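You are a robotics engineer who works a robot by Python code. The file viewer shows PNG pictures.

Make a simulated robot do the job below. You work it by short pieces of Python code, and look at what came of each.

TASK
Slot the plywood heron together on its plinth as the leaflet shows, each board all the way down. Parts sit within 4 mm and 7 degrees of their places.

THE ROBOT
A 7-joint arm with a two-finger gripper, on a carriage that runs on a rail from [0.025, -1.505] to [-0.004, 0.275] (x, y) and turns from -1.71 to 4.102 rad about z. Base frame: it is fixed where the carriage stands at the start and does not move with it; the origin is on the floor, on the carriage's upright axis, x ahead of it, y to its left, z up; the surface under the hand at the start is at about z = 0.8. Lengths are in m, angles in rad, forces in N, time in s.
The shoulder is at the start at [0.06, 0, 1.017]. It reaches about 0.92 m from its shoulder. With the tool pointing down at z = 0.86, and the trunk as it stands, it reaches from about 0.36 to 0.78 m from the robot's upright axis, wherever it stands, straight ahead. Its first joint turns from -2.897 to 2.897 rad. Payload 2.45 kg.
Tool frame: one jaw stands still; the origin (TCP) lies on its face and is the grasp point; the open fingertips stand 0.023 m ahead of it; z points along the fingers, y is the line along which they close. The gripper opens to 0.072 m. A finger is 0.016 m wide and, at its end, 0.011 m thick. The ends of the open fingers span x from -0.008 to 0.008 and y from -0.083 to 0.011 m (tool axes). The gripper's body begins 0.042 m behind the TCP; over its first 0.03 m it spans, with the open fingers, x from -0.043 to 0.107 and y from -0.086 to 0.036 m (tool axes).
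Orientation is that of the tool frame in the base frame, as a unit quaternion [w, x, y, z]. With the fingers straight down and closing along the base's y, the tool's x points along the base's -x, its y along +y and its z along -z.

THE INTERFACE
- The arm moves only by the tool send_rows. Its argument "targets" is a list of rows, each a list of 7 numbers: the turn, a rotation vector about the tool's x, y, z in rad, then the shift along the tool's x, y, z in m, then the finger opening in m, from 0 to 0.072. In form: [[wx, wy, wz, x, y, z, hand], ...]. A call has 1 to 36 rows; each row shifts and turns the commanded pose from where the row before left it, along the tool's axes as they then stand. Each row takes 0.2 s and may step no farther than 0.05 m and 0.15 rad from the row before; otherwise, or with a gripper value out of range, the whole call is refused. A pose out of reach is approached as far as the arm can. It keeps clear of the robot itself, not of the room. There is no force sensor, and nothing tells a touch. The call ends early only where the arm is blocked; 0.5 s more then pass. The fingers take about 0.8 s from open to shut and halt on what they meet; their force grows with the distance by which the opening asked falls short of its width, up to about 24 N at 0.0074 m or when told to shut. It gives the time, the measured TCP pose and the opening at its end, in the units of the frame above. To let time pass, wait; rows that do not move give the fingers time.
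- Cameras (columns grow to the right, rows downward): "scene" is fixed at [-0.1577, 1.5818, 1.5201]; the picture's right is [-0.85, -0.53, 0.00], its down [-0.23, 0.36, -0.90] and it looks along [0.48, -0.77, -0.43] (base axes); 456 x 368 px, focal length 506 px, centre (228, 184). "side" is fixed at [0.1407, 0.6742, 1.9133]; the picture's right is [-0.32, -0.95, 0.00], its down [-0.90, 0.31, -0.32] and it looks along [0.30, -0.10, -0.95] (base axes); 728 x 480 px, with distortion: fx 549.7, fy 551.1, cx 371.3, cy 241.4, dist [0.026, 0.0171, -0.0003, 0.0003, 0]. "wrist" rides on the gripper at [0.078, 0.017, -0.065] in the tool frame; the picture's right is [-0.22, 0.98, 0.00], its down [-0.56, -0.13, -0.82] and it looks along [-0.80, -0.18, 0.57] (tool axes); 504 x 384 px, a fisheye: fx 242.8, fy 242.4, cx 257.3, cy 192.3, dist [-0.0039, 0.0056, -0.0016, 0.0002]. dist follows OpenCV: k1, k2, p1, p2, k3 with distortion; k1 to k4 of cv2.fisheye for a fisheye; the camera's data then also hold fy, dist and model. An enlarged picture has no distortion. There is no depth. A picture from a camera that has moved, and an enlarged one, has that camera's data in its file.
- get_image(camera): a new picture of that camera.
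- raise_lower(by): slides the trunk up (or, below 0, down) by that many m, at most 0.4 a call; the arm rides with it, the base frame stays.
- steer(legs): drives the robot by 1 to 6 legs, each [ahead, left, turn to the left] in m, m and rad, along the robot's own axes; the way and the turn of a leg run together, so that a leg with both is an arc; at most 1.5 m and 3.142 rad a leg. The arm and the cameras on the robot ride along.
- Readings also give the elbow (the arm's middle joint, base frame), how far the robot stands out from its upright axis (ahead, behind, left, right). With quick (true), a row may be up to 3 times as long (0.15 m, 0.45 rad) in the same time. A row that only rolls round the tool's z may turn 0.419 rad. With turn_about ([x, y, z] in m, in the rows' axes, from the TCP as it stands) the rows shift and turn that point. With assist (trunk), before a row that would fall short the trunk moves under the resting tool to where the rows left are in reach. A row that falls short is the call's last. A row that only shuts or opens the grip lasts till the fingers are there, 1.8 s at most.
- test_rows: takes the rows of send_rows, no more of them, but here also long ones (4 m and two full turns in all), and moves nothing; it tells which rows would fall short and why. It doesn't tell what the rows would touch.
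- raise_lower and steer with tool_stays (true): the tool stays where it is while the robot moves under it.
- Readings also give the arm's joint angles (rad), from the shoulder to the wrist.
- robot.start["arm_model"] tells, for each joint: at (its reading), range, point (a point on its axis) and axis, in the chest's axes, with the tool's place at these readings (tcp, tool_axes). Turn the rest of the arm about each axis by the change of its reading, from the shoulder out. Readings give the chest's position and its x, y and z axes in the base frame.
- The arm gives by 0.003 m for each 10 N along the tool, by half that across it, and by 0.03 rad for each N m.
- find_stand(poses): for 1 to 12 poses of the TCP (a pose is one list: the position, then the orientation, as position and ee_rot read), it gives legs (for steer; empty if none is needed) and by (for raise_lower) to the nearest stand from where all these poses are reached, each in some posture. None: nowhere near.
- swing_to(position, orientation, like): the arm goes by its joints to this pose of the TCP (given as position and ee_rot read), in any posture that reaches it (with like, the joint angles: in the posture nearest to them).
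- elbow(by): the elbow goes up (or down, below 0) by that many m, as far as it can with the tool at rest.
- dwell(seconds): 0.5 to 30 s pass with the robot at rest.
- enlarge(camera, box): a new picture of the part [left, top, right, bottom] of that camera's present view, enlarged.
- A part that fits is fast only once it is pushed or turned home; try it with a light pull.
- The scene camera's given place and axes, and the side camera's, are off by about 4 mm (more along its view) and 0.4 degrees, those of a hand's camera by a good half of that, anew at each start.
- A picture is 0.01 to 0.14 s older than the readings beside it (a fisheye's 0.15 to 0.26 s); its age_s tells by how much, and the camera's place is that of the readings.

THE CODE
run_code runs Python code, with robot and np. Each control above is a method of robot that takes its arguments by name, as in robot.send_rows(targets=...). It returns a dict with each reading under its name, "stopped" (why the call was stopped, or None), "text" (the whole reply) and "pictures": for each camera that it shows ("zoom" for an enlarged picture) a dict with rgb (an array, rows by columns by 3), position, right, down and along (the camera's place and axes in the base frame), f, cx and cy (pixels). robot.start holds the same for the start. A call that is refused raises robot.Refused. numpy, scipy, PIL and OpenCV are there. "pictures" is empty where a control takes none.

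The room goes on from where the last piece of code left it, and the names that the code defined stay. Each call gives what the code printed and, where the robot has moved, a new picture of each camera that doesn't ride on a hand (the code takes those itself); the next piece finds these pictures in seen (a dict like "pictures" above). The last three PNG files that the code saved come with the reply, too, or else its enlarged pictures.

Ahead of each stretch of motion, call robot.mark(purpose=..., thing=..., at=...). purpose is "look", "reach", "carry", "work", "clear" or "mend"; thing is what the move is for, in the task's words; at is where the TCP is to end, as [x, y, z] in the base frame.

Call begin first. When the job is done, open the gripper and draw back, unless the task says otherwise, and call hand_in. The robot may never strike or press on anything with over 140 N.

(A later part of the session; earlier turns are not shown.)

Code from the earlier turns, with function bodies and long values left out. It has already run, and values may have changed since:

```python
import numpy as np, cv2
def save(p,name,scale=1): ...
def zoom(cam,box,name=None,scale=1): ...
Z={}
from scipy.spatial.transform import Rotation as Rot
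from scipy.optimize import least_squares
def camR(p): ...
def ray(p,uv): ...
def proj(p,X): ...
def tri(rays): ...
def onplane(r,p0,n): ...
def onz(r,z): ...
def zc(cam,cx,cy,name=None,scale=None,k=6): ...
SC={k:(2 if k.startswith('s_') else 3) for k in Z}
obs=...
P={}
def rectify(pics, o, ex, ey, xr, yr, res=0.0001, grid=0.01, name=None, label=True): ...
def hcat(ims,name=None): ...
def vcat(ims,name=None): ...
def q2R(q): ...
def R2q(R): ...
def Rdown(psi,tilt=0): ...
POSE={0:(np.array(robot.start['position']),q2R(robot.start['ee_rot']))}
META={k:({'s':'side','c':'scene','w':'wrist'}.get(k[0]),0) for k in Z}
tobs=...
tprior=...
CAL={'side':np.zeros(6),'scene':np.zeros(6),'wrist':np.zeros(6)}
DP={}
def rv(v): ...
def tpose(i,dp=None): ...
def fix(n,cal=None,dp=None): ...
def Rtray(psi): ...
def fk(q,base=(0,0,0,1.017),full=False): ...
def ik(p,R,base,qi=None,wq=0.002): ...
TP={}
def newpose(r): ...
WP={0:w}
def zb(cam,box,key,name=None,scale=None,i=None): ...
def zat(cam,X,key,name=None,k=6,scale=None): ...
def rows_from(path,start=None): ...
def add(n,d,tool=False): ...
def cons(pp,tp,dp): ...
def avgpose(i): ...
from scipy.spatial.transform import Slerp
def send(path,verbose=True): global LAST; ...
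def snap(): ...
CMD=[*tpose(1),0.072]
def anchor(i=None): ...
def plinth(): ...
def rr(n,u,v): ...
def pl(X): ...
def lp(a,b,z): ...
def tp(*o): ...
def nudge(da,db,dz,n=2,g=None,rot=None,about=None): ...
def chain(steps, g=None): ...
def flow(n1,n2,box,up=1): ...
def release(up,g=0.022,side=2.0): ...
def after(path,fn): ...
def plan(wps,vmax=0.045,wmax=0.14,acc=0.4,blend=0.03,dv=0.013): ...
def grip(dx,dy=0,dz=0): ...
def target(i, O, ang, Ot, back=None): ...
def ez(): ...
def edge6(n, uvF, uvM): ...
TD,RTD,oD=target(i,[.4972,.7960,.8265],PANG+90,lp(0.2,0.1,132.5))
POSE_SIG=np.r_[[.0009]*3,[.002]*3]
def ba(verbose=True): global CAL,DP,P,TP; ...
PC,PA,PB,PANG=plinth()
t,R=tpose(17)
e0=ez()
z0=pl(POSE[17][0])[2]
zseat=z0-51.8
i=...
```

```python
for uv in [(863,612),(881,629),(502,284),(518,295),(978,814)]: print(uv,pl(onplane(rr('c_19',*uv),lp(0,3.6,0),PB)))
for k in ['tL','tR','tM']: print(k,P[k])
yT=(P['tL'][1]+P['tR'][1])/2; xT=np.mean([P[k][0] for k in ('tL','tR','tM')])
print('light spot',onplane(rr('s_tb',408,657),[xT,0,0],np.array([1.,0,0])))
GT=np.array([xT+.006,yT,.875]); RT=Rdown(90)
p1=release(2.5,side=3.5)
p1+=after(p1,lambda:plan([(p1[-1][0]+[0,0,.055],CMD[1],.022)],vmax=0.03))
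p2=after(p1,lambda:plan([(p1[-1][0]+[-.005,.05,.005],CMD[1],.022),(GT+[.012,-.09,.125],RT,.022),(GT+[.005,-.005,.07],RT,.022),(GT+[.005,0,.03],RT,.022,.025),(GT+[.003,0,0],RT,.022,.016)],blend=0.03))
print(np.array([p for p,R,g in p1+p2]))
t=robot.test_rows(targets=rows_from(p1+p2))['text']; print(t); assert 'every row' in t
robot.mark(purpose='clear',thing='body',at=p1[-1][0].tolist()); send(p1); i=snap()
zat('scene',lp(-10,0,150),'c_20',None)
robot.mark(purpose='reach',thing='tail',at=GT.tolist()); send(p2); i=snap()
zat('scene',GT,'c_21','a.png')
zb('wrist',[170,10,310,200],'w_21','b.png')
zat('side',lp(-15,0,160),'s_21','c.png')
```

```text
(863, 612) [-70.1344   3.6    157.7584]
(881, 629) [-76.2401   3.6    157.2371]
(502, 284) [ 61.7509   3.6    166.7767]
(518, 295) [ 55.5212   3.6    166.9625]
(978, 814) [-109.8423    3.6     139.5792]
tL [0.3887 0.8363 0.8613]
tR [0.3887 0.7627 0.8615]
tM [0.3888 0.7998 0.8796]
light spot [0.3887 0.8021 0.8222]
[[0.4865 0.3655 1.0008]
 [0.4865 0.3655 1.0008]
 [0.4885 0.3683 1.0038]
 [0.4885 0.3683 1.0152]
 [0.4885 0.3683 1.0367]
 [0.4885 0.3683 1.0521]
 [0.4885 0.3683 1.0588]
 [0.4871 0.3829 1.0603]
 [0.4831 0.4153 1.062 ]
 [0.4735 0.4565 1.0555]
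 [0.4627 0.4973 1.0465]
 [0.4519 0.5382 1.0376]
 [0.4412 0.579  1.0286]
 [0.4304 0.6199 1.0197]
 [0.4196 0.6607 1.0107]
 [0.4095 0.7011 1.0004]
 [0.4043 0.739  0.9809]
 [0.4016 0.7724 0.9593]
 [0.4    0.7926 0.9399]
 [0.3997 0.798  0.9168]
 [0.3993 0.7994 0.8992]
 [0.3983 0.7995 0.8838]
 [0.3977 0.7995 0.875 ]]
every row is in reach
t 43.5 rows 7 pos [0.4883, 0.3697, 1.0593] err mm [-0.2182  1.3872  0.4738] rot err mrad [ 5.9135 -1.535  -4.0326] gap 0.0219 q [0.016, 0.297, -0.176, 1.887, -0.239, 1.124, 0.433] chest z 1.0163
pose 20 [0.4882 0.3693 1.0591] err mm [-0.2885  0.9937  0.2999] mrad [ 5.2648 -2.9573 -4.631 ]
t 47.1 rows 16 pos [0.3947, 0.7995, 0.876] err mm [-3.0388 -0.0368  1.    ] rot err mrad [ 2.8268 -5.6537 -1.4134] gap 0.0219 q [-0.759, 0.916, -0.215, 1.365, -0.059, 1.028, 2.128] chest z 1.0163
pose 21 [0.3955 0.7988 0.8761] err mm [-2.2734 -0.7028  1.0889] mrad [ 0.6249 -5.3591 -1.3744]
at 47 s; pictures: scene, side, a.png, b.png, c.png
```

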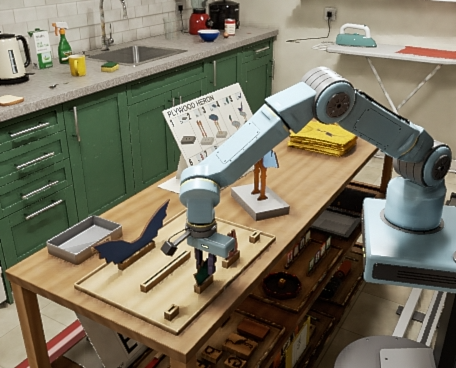

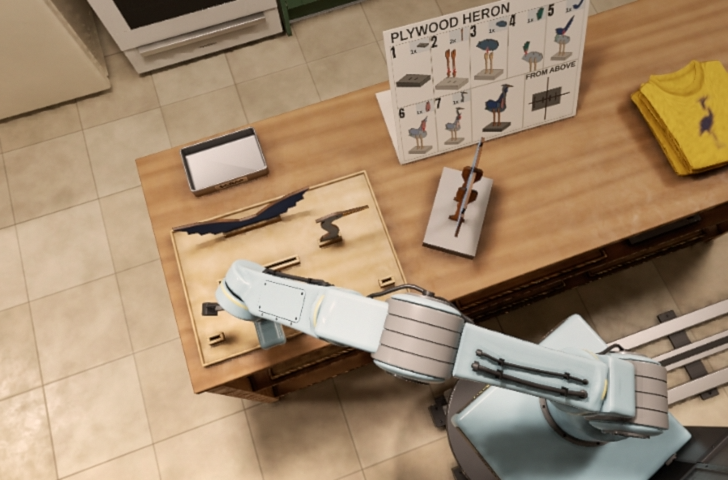

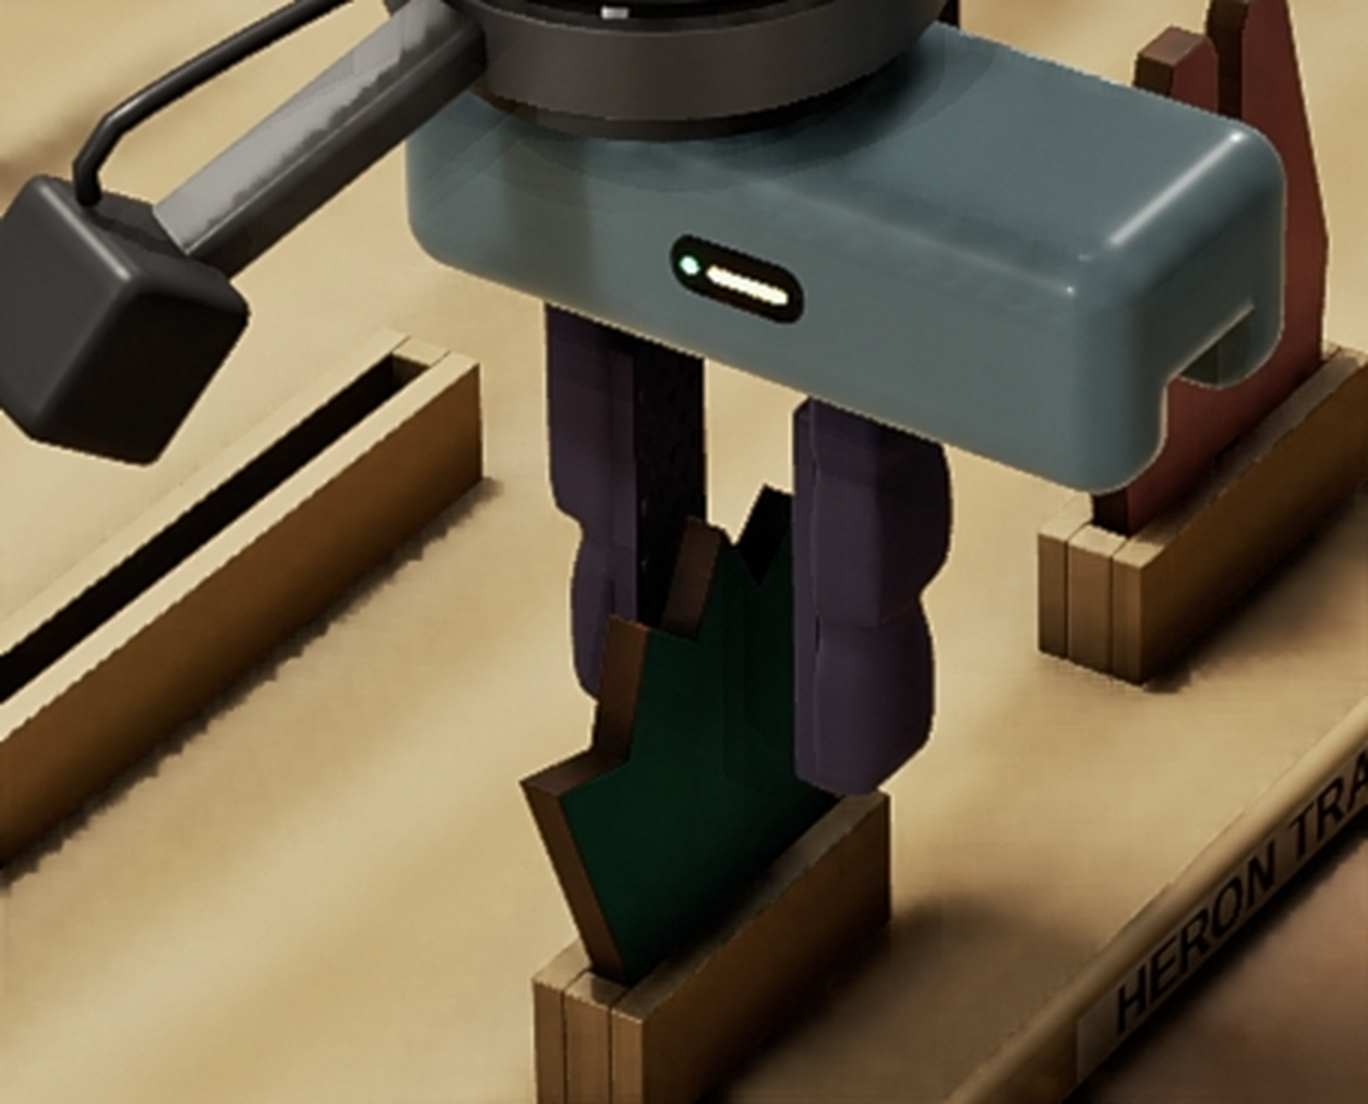

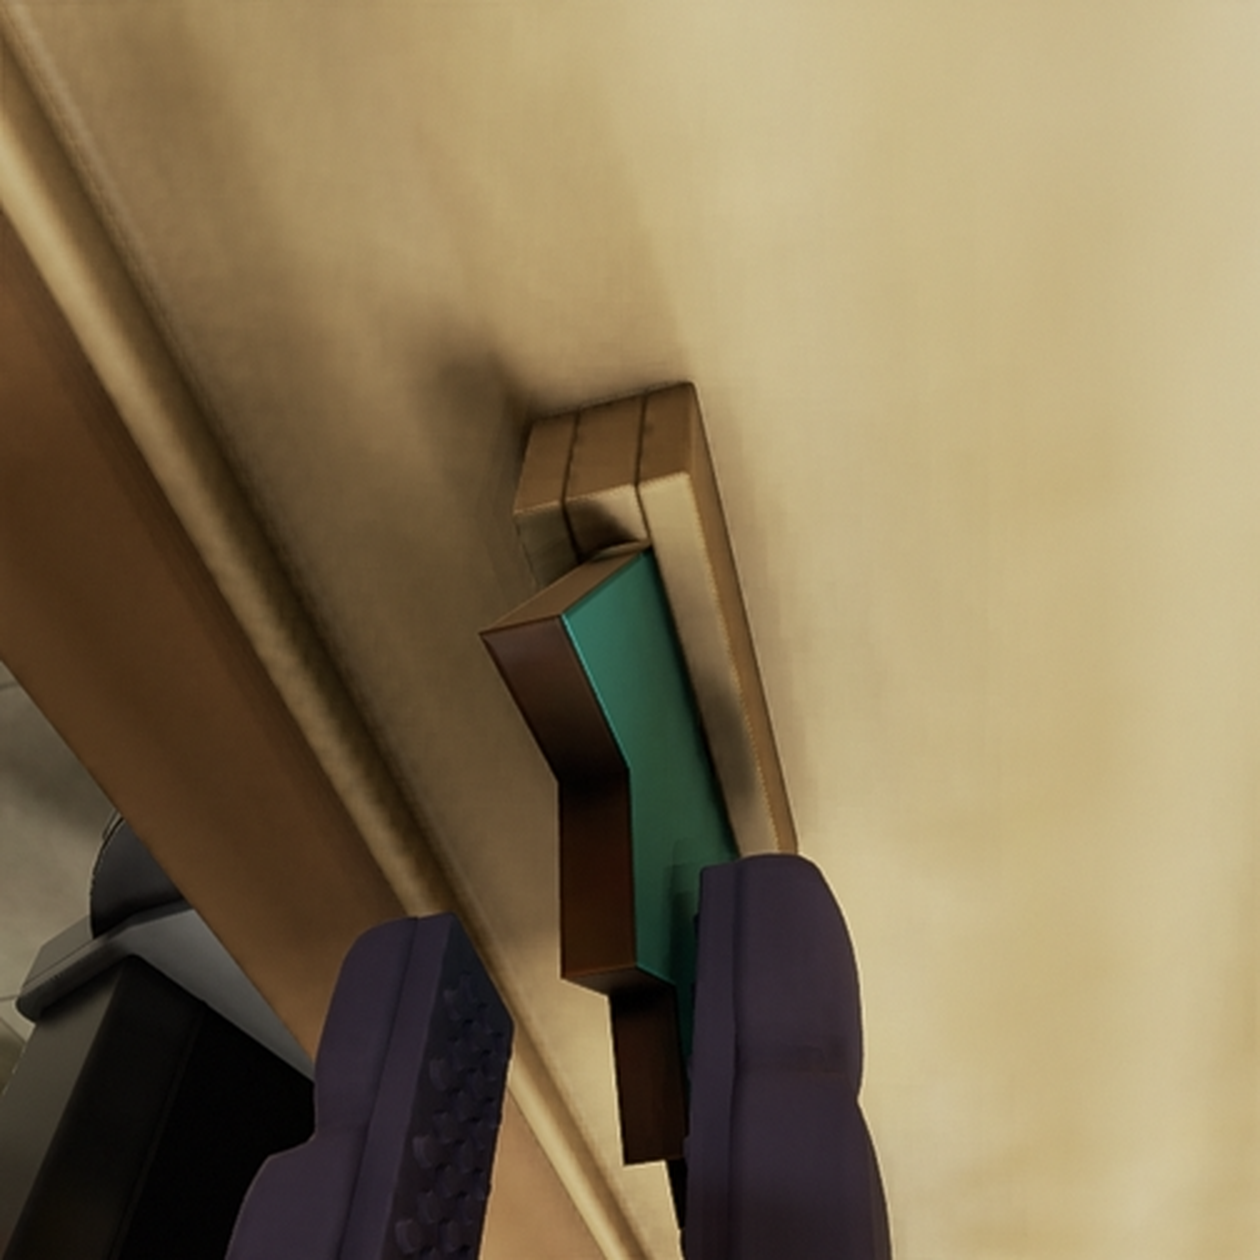

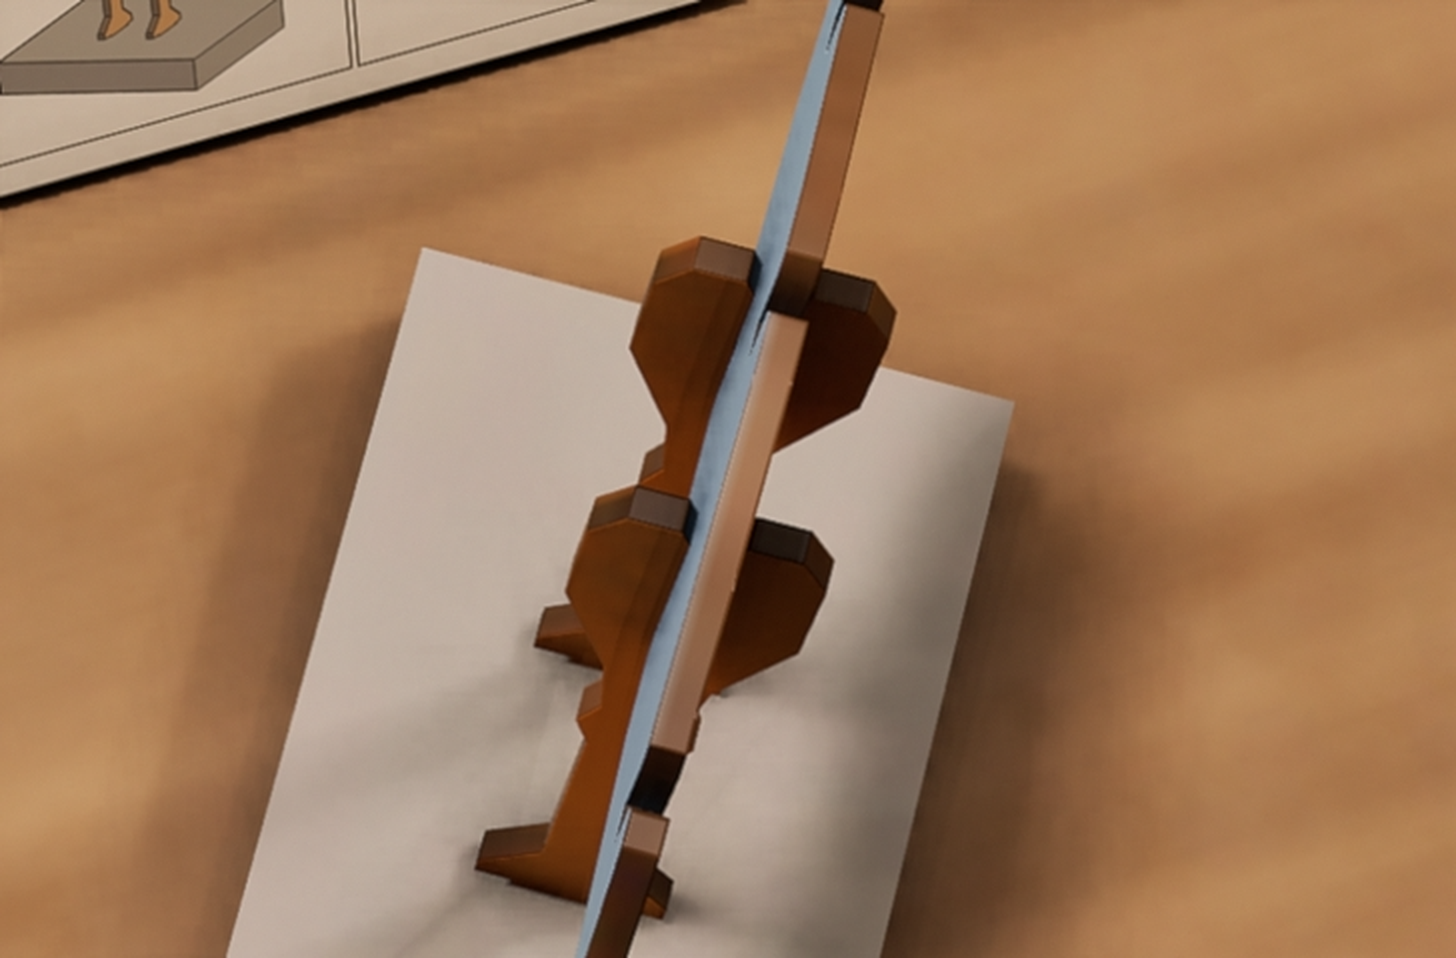

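```python
save(Z['c_20'],'a.png',3)
zat('side',lp(-50,0,160),'s_21b','b.png')
zat('side',lp(40,0,170),'s_21c','c.png')
t,R=tpose(21)
print(edge6('w_21',(564,613),(480,634)), R.T@(P['tL']-t)*1000)
print(onz(rr('w_21',480,634),P['tL'][2]),onz(rr('w_21',564,613),P['tL'][2]),onz(rr('w_21',624,1164),P['tM'][2]),t)
print(proj(fix('c_21'),t+R@TP['led'])*3)
```

```text
[36.9215 -0.9931 14.0527] [37.4768 -6.8794 14.7788]
[0.3883 0.8352 0.8613] [0.3944 0.8354 0.8613] [0.3884 0.7992 0.8796] [0.3955 0.7988 0.8761]
[[691.2758 262.7302]]
at 47 s; pictures: a.png, b.png, c.png
```

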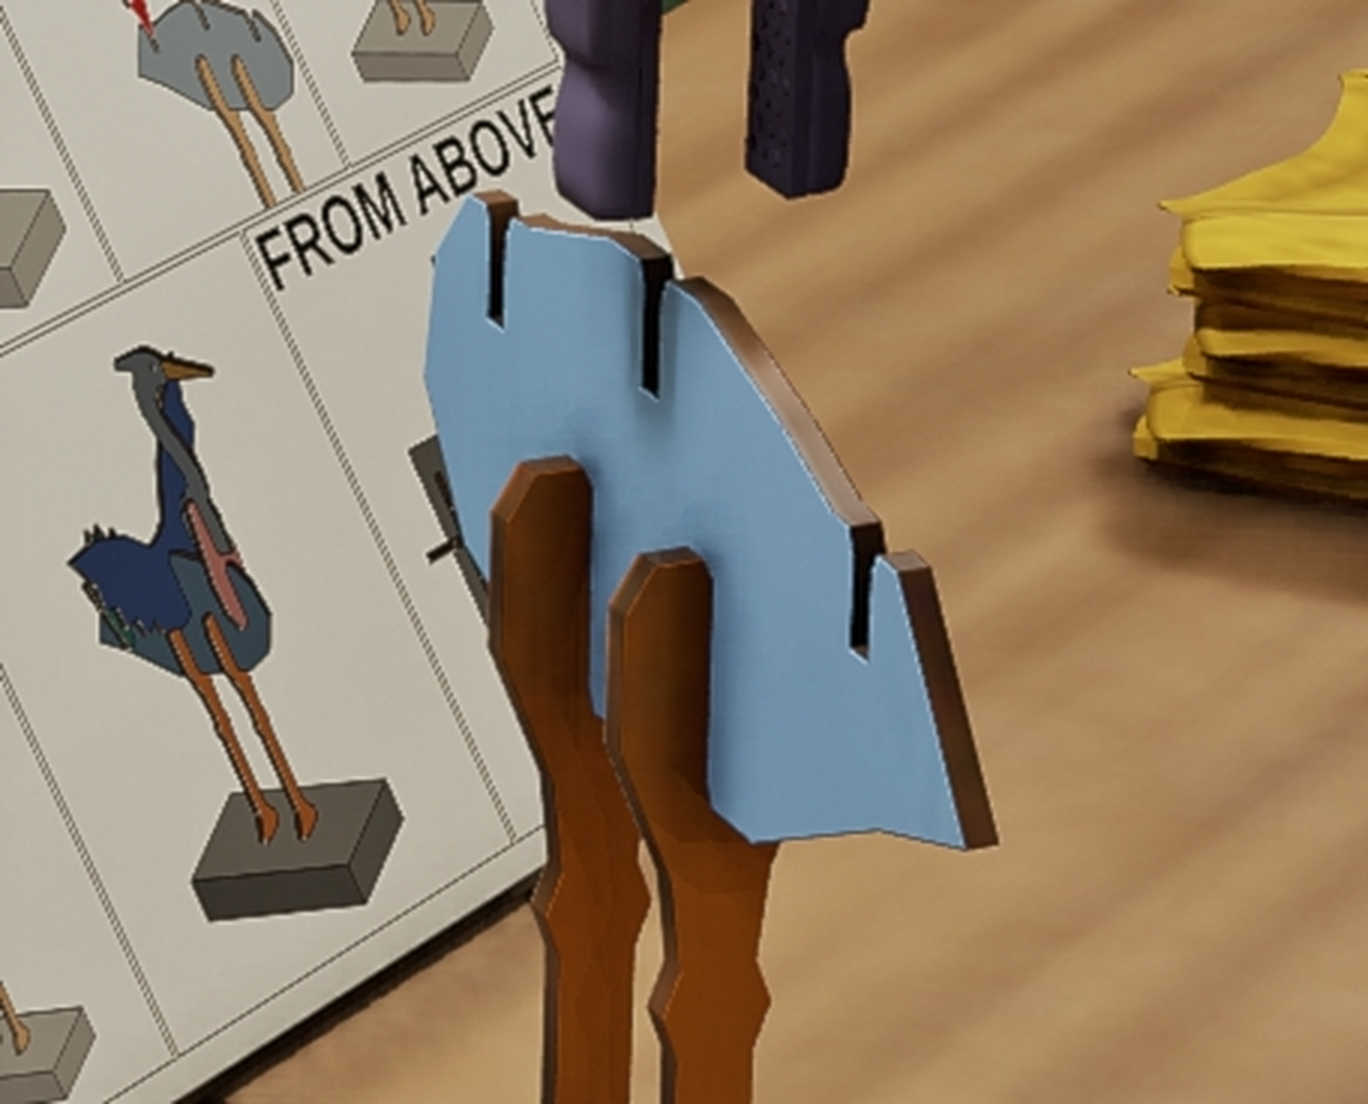

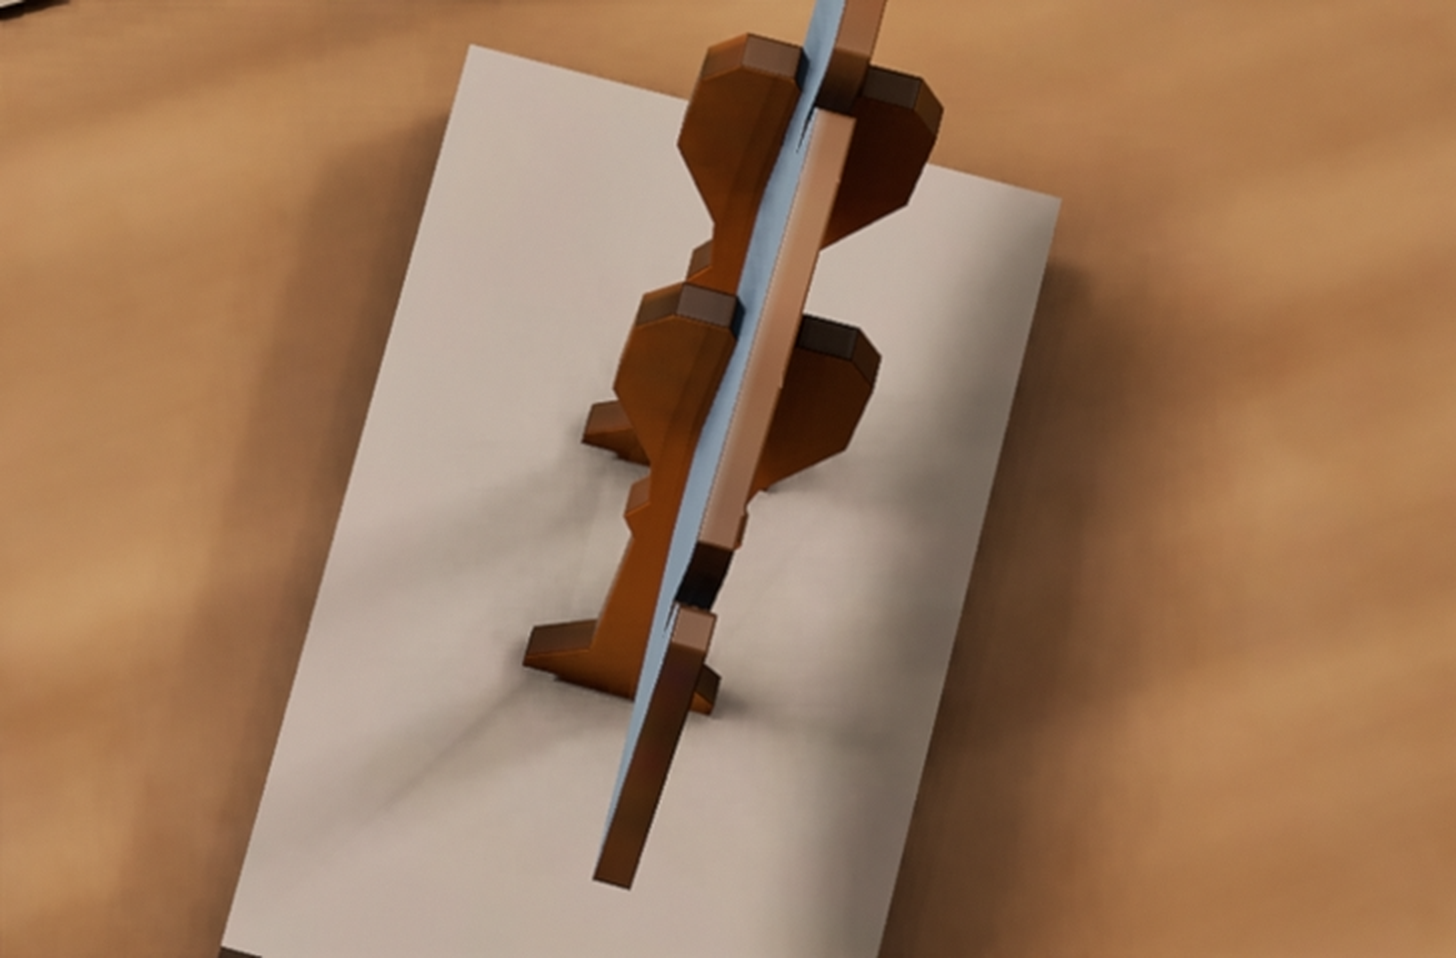

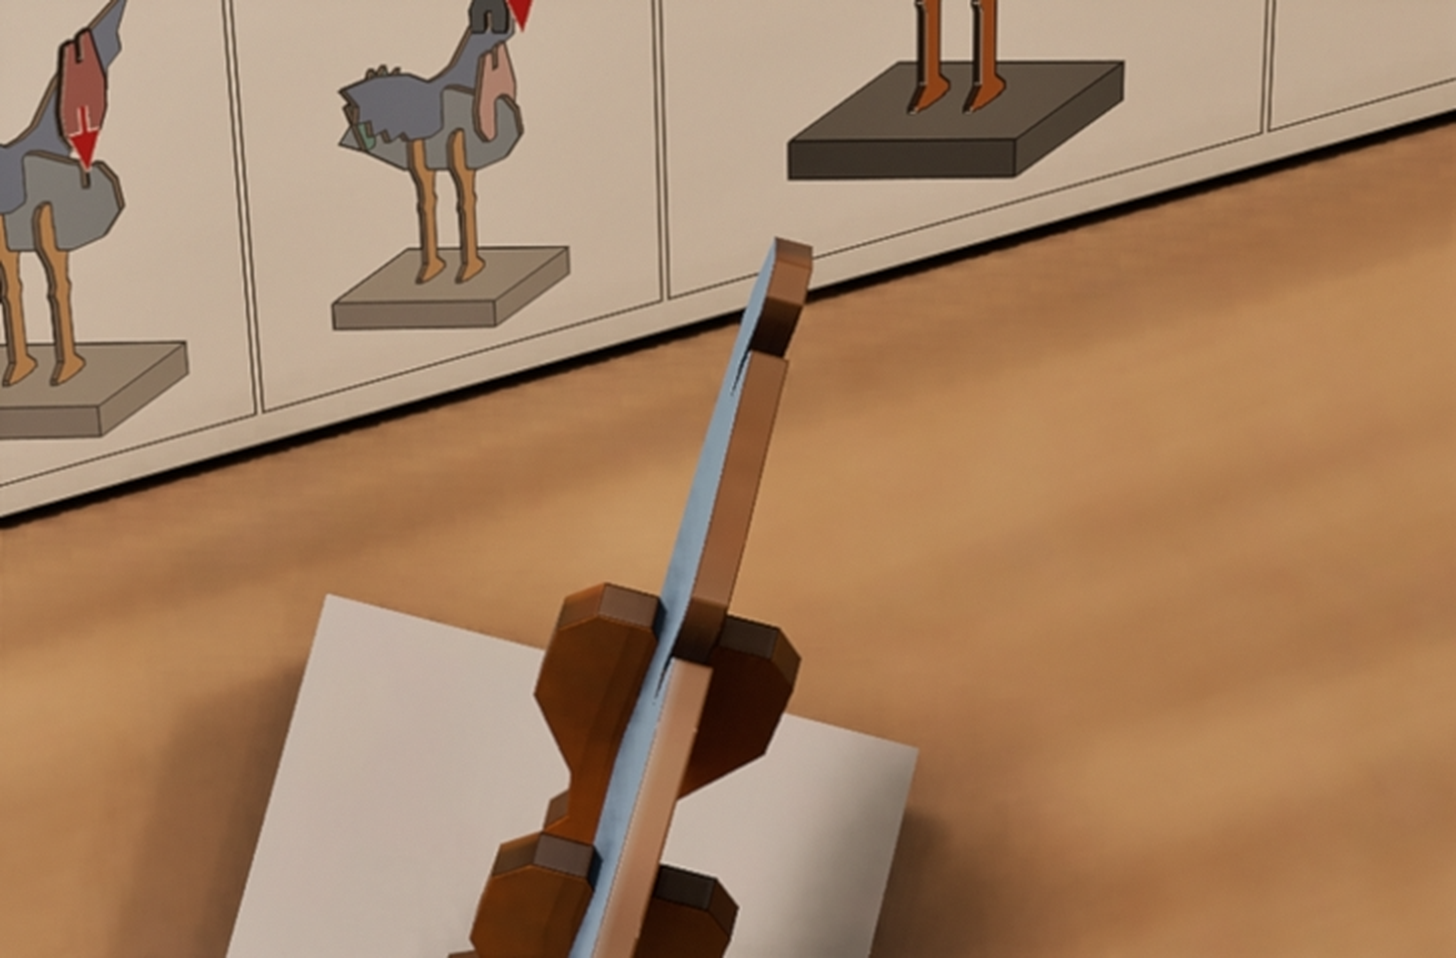

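```python
BF={}
for k,o in {'tip+':[('c_20',965,850),('s_21b',593,879)],'tip-':[('c_20',999,845),('s_21b',630,890)],'tf+':[('c_20',849,527),('s_21b',698,542)],'tf-':[('c_20',881,522),('s_21b',733,550)],'tr+':[('c_20',885,557),('s_21b',680,605)],'tr-':[('c_20',917,552),('s_21b',717,615)],'mr+':[('c_20',673,282),('s_21b',817,108)],'mf+':[('c_20',639,259),('s_21b',834,48)],'fr+':[('c_20',509,219),('s_21c',751,351)],'ff+':[('c_20',487,206),('s_21c',766,298)]}.items():
    X,e=tp(*o); BF[k]=X; print(k,pl(X),round(e,2))
for uv in [(850,649),(868,661),(641,388),(658,399),(487,318),(503,329)]: print(uv,pl(onplane(rr('c_20',*uv),lp(0,3.2,0),PB)))
```

```text
tip+ [-111.4377    3.5938  140.2174] 0.02
tip- [-111.5378   -2.2207  140.1119] 0.03
tf+ [-69.2418   3.1905 177.5038] 0.11
tf- [-69.1367  -2.2341 177.5129] 0.06
tr+ [-79.6504   2.9222 176.4583] 0.45
tr- [-79.6129  -2.6793 176.4011] 0.4
mr+ [ -4.9026   2.8427 195.984 ] 0.39
mf+ [  5.6322   3.1038 196.2251] 0.17
fr+ [ 53.3407   3.1819 187.2236] 0.3
ff+ [ 63.2462   2.7418 186.2381] 0.07
(850, 649) [-71.0376   3.2    157.8709]
(868, 661) [-77.0647   3.2    158.1569]
(641, 388) [  3.6729   3.2    174.9229]
(658, 399) [ -2.5034   3.2    175.1985]
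(487, 318) [ 61.4469   3.2    167.1784]
(503, 329) [ 55.2223   3.2    167.3616]
at 47 s; pictures: none, as the robot has not moved
```

```python
robot.mark(purpose='reach',thing='tail',at=GT.tolist())
r=send(grip(-0.8,0.4,0)); i=snap()
assert 0.004<r['finger_gap']<0.008
TT,RTT,oT=target(i,[.3917,.7992,.8245],PANG,lp(-74.4,0.3,158.0)); print(TT,oT,pl(TT))
Rm=Slerp([0,1],Rot.from_matrix([CMD[1],RTT]))
path=plan([(CMD[0]+[0,0,.05],CMD[1],0.,.022),(CMD[0]+[.004,-.045,.135],CMD[1],0.),(TT+[-.01,.13,.075],Rm(0.8).as_matrix(),0.),(TT+[0,.01,.078],RTT,0.,.035),(TT+[0,0,.047],RTT,0.,.014)],blend=0.025)
print(np.array([p for p,R,g in path]))
t=robot.test_rows(targets=rows_from(path))['text']; print(t); assert 'every row' in t
robot.mark(purpose='carry',thing='tail',at=TT.tolist())
r=send(path); i=snap()
zat('scene',lp(-60,0,195),'c_23','a.png')
zat('wrist',lp(-70,0,190),'w_23','b.png',k=4)
zat('side',lp(-70,0,180),'s_23','c.png',k=6)
```

```text
t 48.0 rows 2 pos [0.3943, 0.7993, 0.8759] err mm [-2.6388 -0.6368  0.9   ] rot err mrad [ 2.8269 -2.8269 -1.4134] gap 0.006 q [-0.759, 0.916, -0.213, 1.367, -0.059, 1.03, 2.126] chest z 1.0163
pose 22 [0.395  0.7986 0.876 ] err mm [-1.911  -1.2959  1.0036] mrad [ 0.7175 -2.7598 -1.4984]
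[0.4263 0.4043 1.0367] [ 0.0005 -0.003   0.0515] [-71.4     -0.254  209.4942]
[[0.3969 0.7999 0.8902]
 [0.397  0.7993 0.9119]
 [0.3975 0.7938 0.9346]
 [0.399  0.7765 0.9693]
 [0.401  0.7528 1.0065]
 [0.4037 0.7146 1.0286]
 [0.4065 0.6743 1.0471]
 [0.4093 0.6341 1.0657]
 [0.4121 0.5938 1.0843]
 [0.4149 0.5538 1.1026]
 [0.4176 0.5186 1.1117]
 [0.4204 0.4842 1.1129]
 [0.4233 0.45   1.1138]
 [0.4254 0.4241 1.1137]
 [0.4262 0.4121 1.1053]
 [0.4263 0.4071 1.0924]
 [0.4263 0.4043 1.0837]]
every row is in reach
t 51.7 rows 17 pos [0.4243, 0.403, 1.0859] err mm [-1.9512 -1.2973  2.2298] rot err mrad [ 0.3343 -1.3602 -3.2406] gap 0.006 q [-0.476, 0.173, -0.586, 2.004, -0.204, 1.169, 2.046] chest z 1.0163
pose 23 [0.425  0.4023 1.086 ] err mm [-1.2283 -2.0058  2.3313] mrad [ 0.6953  0.5637 -3.5425]
at 52 s; pictures: scene, side, a.png, b.png, c.png
```

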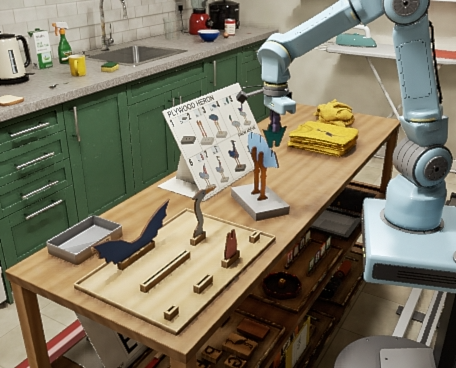

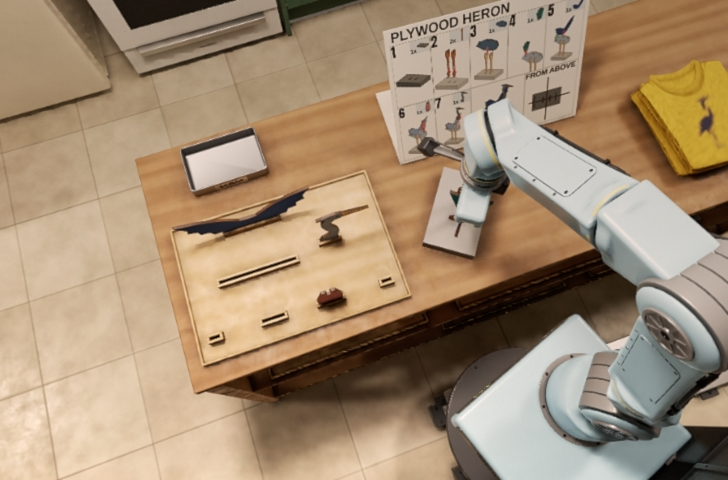

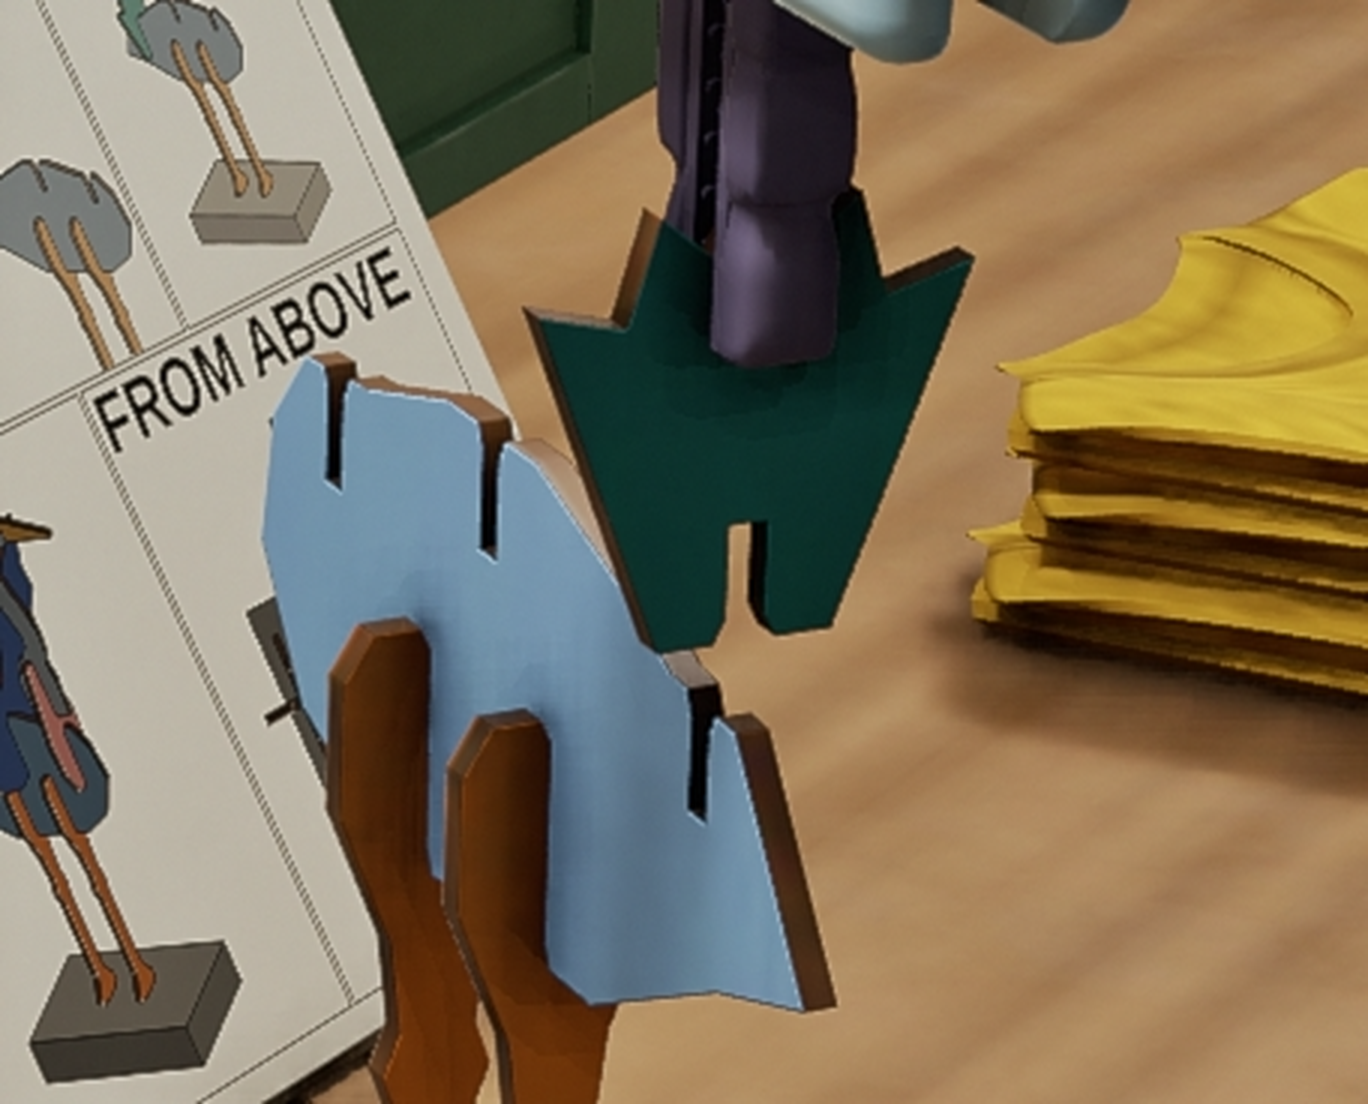

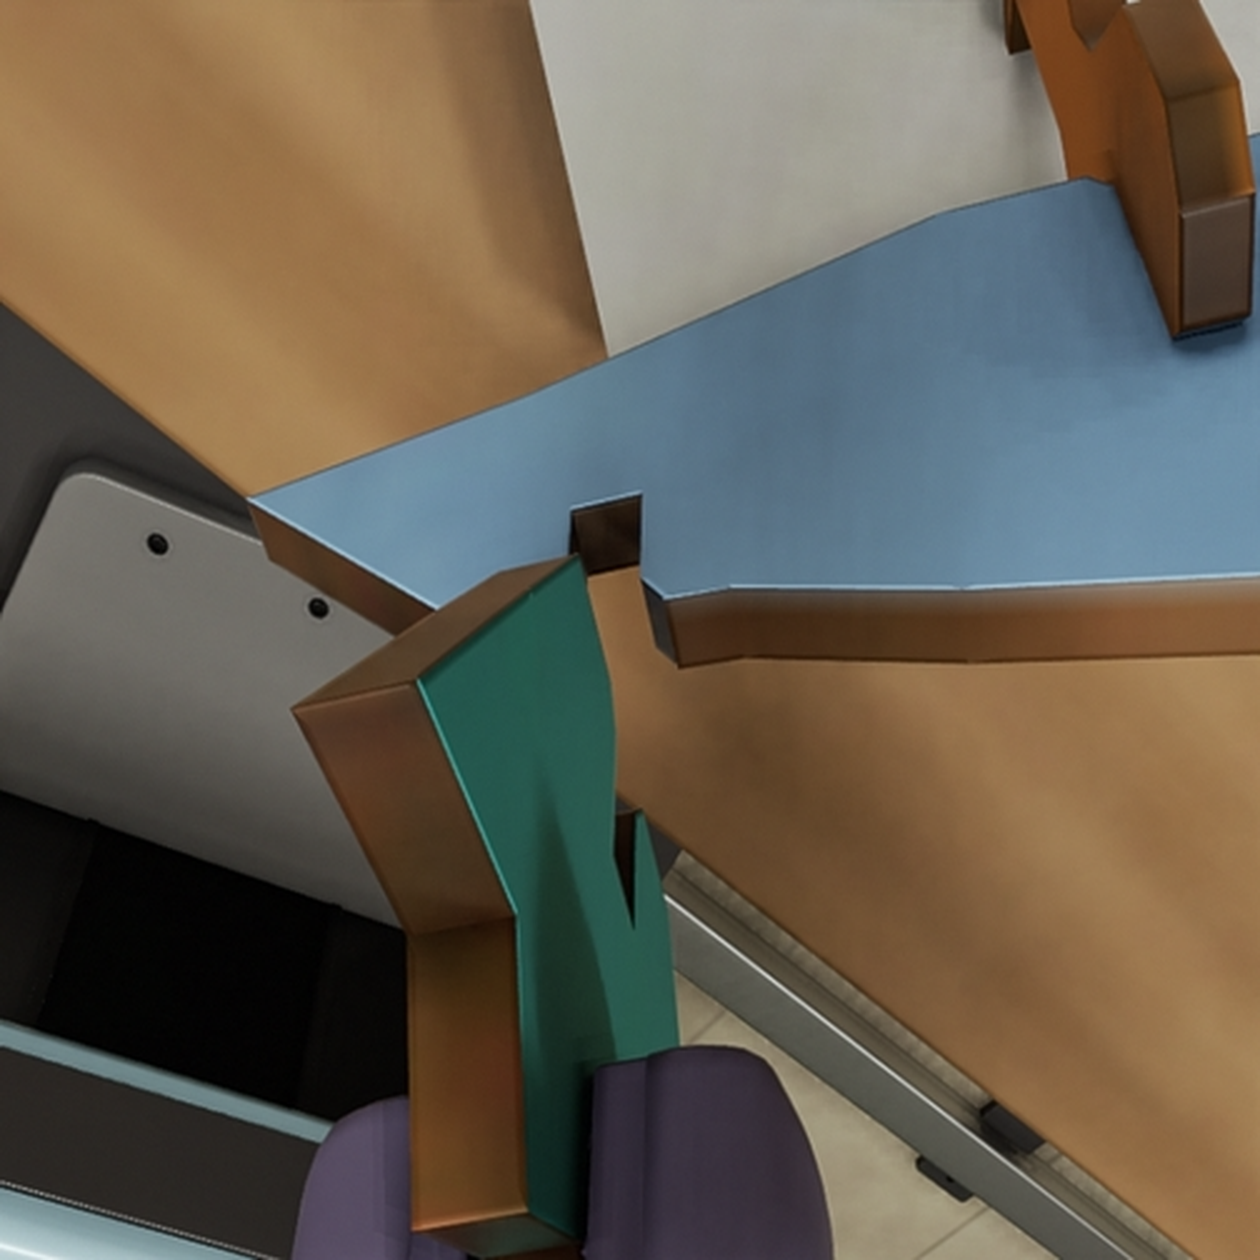

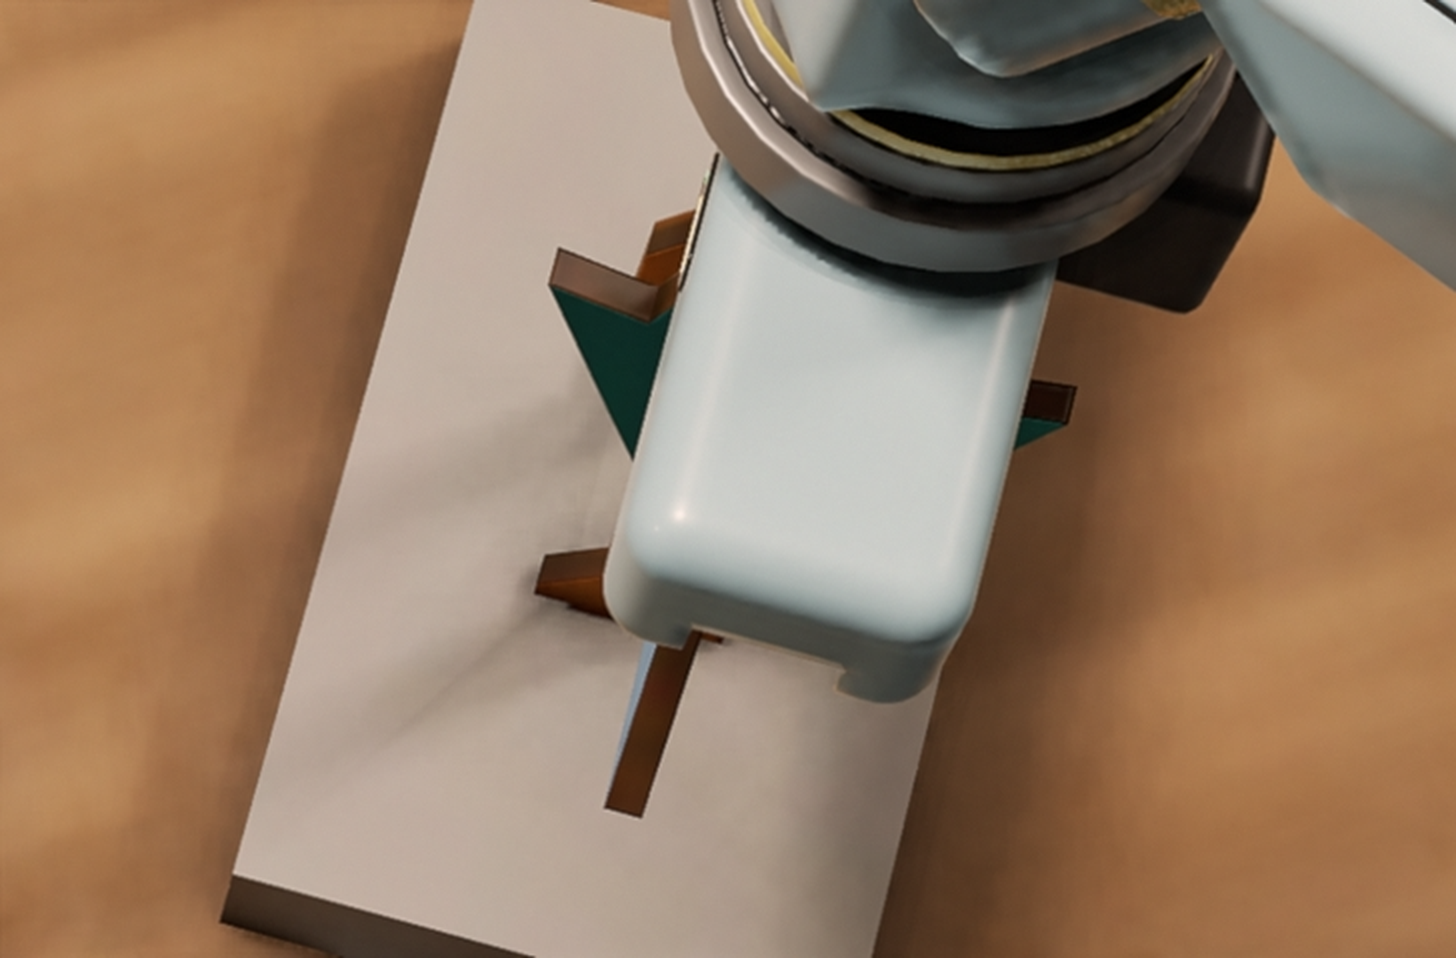

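```python
def refine(i,n,known):
    X=np.array([k[0] for k in known]); uv=np.array([k[1] for k in known],float)/SC[n]
    def f(d):
        dp=dict(DP); dp[i]=d
        return np.r_[((proj(fix(n,dp=dp),X)-uv)/1.5).ravel(),d/POSE_SIG]
    s=least_squares(f,np.zeros(6),x_scale=1e-3); DP[i]=s.x; print('refine',s.x*1000,'res px',(s.fun[:-6]*1.5).round(1))
L,e=tp(('c_23',538,321),('s_23',549,286)); print('L',pl(L),e)
Lb,e=tp(('c_23',524,306),('s_23',558,248)); print('Lb',pl(Lb),e)
Rr,e=tp(('c_23',973,260),('s_23',1069,423)); print('R',pl(Rr),e)
Rb,e=tp(('c_23',958,247),('s_23',1077,386)); print('Rb',pl(Rb),e)
refine(23,'w_23',[(BF['tip+'],(249,497)),(BF['tf+'],(666,600)),(BF['tf-'],(680,667)),(L,(292,710)),(Lb,(418,680))])
t,R=tpose(23); print('tcp',pl(t),'y axis b,z',R[:,1]@PB,R[2,1])
for uv in [(728,526),(766,520),(714,644),(776,635),(654,653),(832,626)]: print(uv,pl(onplane(rr('c_23',*uv),(L+Rr)/2,PA)))
for uv in [(570,510),(642,493),(642,576)]: print(uv,pl(onplane(rr('w_23',*uv),lp(0,3.2,0),PB)))
for uv in [(577,554),(642,811),(633,928)]: print(uv,pl(onplane(rr('w_23',*uv),t,R[:,1])))
```

```text
L [-77.0807  34.9794 244.1222] 0.2496694636596319
Lb [-71.6231  34.9269 244.79  ] 0.028324335016413186
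R [-76.9111 -38.9198 243.9774] 0.23312974996206096
Rb [-71.5617 -38.9592 244.4171] 0.02251547011560366
refine [-0.7433  0.8231 -1.0174  4.7484  7.8117 -4.2581] res px [-8.   0.3 -2.6  2.2 -1.7  1.9  5.1 -4.   0.8  1.3]
tcp [-72.3294  -2.3569 257.8081] y axis b,z -0.007803712998688793 -0.009978406799018558
(728, 526) [-76.9959   1.5864 206.7791]
(766, 520) [-76.9959  -4.9325 206.8176]
(714, 644) [-76.9959   3.1191 187.754 ]
(776, 635) [-76.9959  -7.589  187.6351]
(654, 653) [-76.9959  13.4242 187.8205]
(832, 626) [-76.9959 -17.3039 187.6719]
(570, 510) [-77.385    3.2    158.0064]
(642, 493) [-71.0523   3.2    158.0202]
(642, 576) [-70.7563   3.2    172.2122]
(577, 554) [-72.9138  12.8155 187.3743]
(642, 811) [-73.0763  -7.7229 187.1525]
(633, 928) [-72.8765  -5.6432 205.5493]
at 52 s; pictures: none, as the robot has not moved
```

```python
DP[23]=np.zeros(6); t,R=tpose(23); print('tcp',pl(t),'y axis b,z',R[:,1]@PB,R[2,1])
S=[pl(onplane(rr('w_23',*uv),lp(0,3.2,0),PB)) for uv in [(570,510),(642,493),(666,600),(249,497)]]; print(np.array(S))
print(pl(onz(rr('w_23',577,554),PC[2]+.1877)),pl(onz(rr('w_23',497,571),PC[2]+.1877)))
```

```text
tcp [-71.2476  -2.601  258.8255] y axis b,z -0.0035424343502727285 -0.0008618591263581167
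[[ -75.3453    3.2     159.4558]
 [ -69.0382    3.2     159.4644]
 [ -66.8789    3.2     178.3104]
 [-107.1962    3.2     141.6338]]
[-71.3616  12.2994 187.7   ] [-77.3356  12.4056 187.7   ]
at 52 s; pictures: none, as the robot has not moved
```

```python
print({a:b for a,b in Z['w_23'].items() if a!='rgb'})
p=fix('w_23')
for k,X,uv in [('N1',P['N1'],(1181,214)),('N2',P['N2'],(1181,331)),('tip',BF['tip+'],(249,497)),('tip-',BF['tip-'],(270,560)),('tf+',BF['tf+'],(666,600)),('tf-',BF['tf-'],(680,667)),('L',L,(292,710)),('Lb',Lb,(418,680)),('fF',t+R@TP['fF'],(596,1066)),('edge',lp(-90,20,0),(0,0)),('edge',lp(-90,0,0),(0,0))]:
    print(k,proj(p,X)*2.5,uv)
save(WP[23],'a.png',2.5)
```

```text
{'position': array([0.4848, 0.4549, 1.1511]), 'right': array([ 0.6696, -0.7427, -0.0026]), 'down': array([-0.4252, -0.3862,  0.8186]), 'along': array([-0.6089, -0.547 , -0.5744]), 'f': 732.1, 'cx': 268.7, 'cy': 636.1, 'age_s': 0.248}
N1 [[1169.0475  191.1408]] (1181, 214)
N2 [[1167.4912  315.0603]] (1181, 331)
tip [[207.4655 495.9026]] (249, 497)
tip- [[231.748  557.7935]] (270, 560)
tf+ [[636.8807 601.5366]] (666, 600)
tf- [[653.6286 667.5786]] (680, 667)
L [[283.2727 687.4799]] (292, 710)
Lb [[397.6847 670.5671]] (418, 680)
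fF [[ 595.7576 1067.3009]] (596, 1066)
edge [[ 468.9049 -185.7523]] (0, 0)
edge [[513.0936   7.5999]] (0, 0)
at 52 s; pictures: a.png
```

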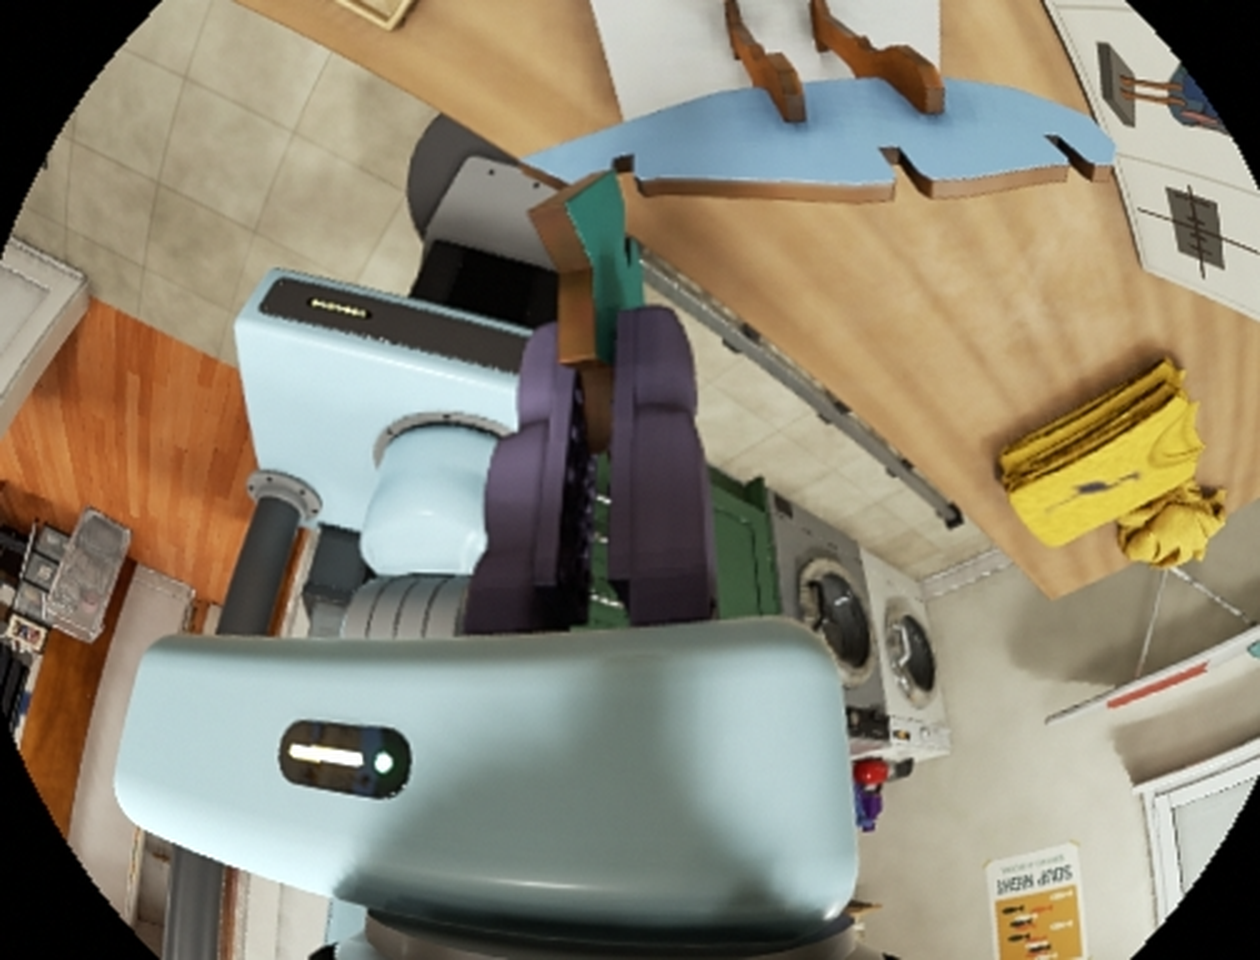

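```python
zat('wrist',lp(-70,0,190),'w_23b',None,k=4)
print(np.abs(Z['w_23b']['rgb'].astype(float)-Z['w_23']['rgb']).mean(),{a:b for a,b in Z['w_23b'].items() if a!='rgb'})
print(flow('w_23','w_23b',(500,450,800,700)))
zb('wrist',[270,0,400,100],'w_23c','a.png')
zb('wrist',[205,45,289,129],'w_23d','b.png')
zat('scene',lp(-40,0,180),'c_23b','c.png')
```

```text
4.254945882674058 {'position': array([0.4848, 0.4549, 1.1511]), 'right': array([ 0.6696, -0.7427, -0.0026]), 'down': array([-0.4252, -0.3862,  0.8186]), 'along': array([-0.6089, -0.547 , -0.5744]), 'f': 732.1, 'cx': 268.7, 'cy': 636.1, 'age_s': 0.248}
(array([ 0.0022, -0.0018], dtype=float32), 0.9998719145668886)
at 52 s; pictures: a.png, b.png, c.png
```

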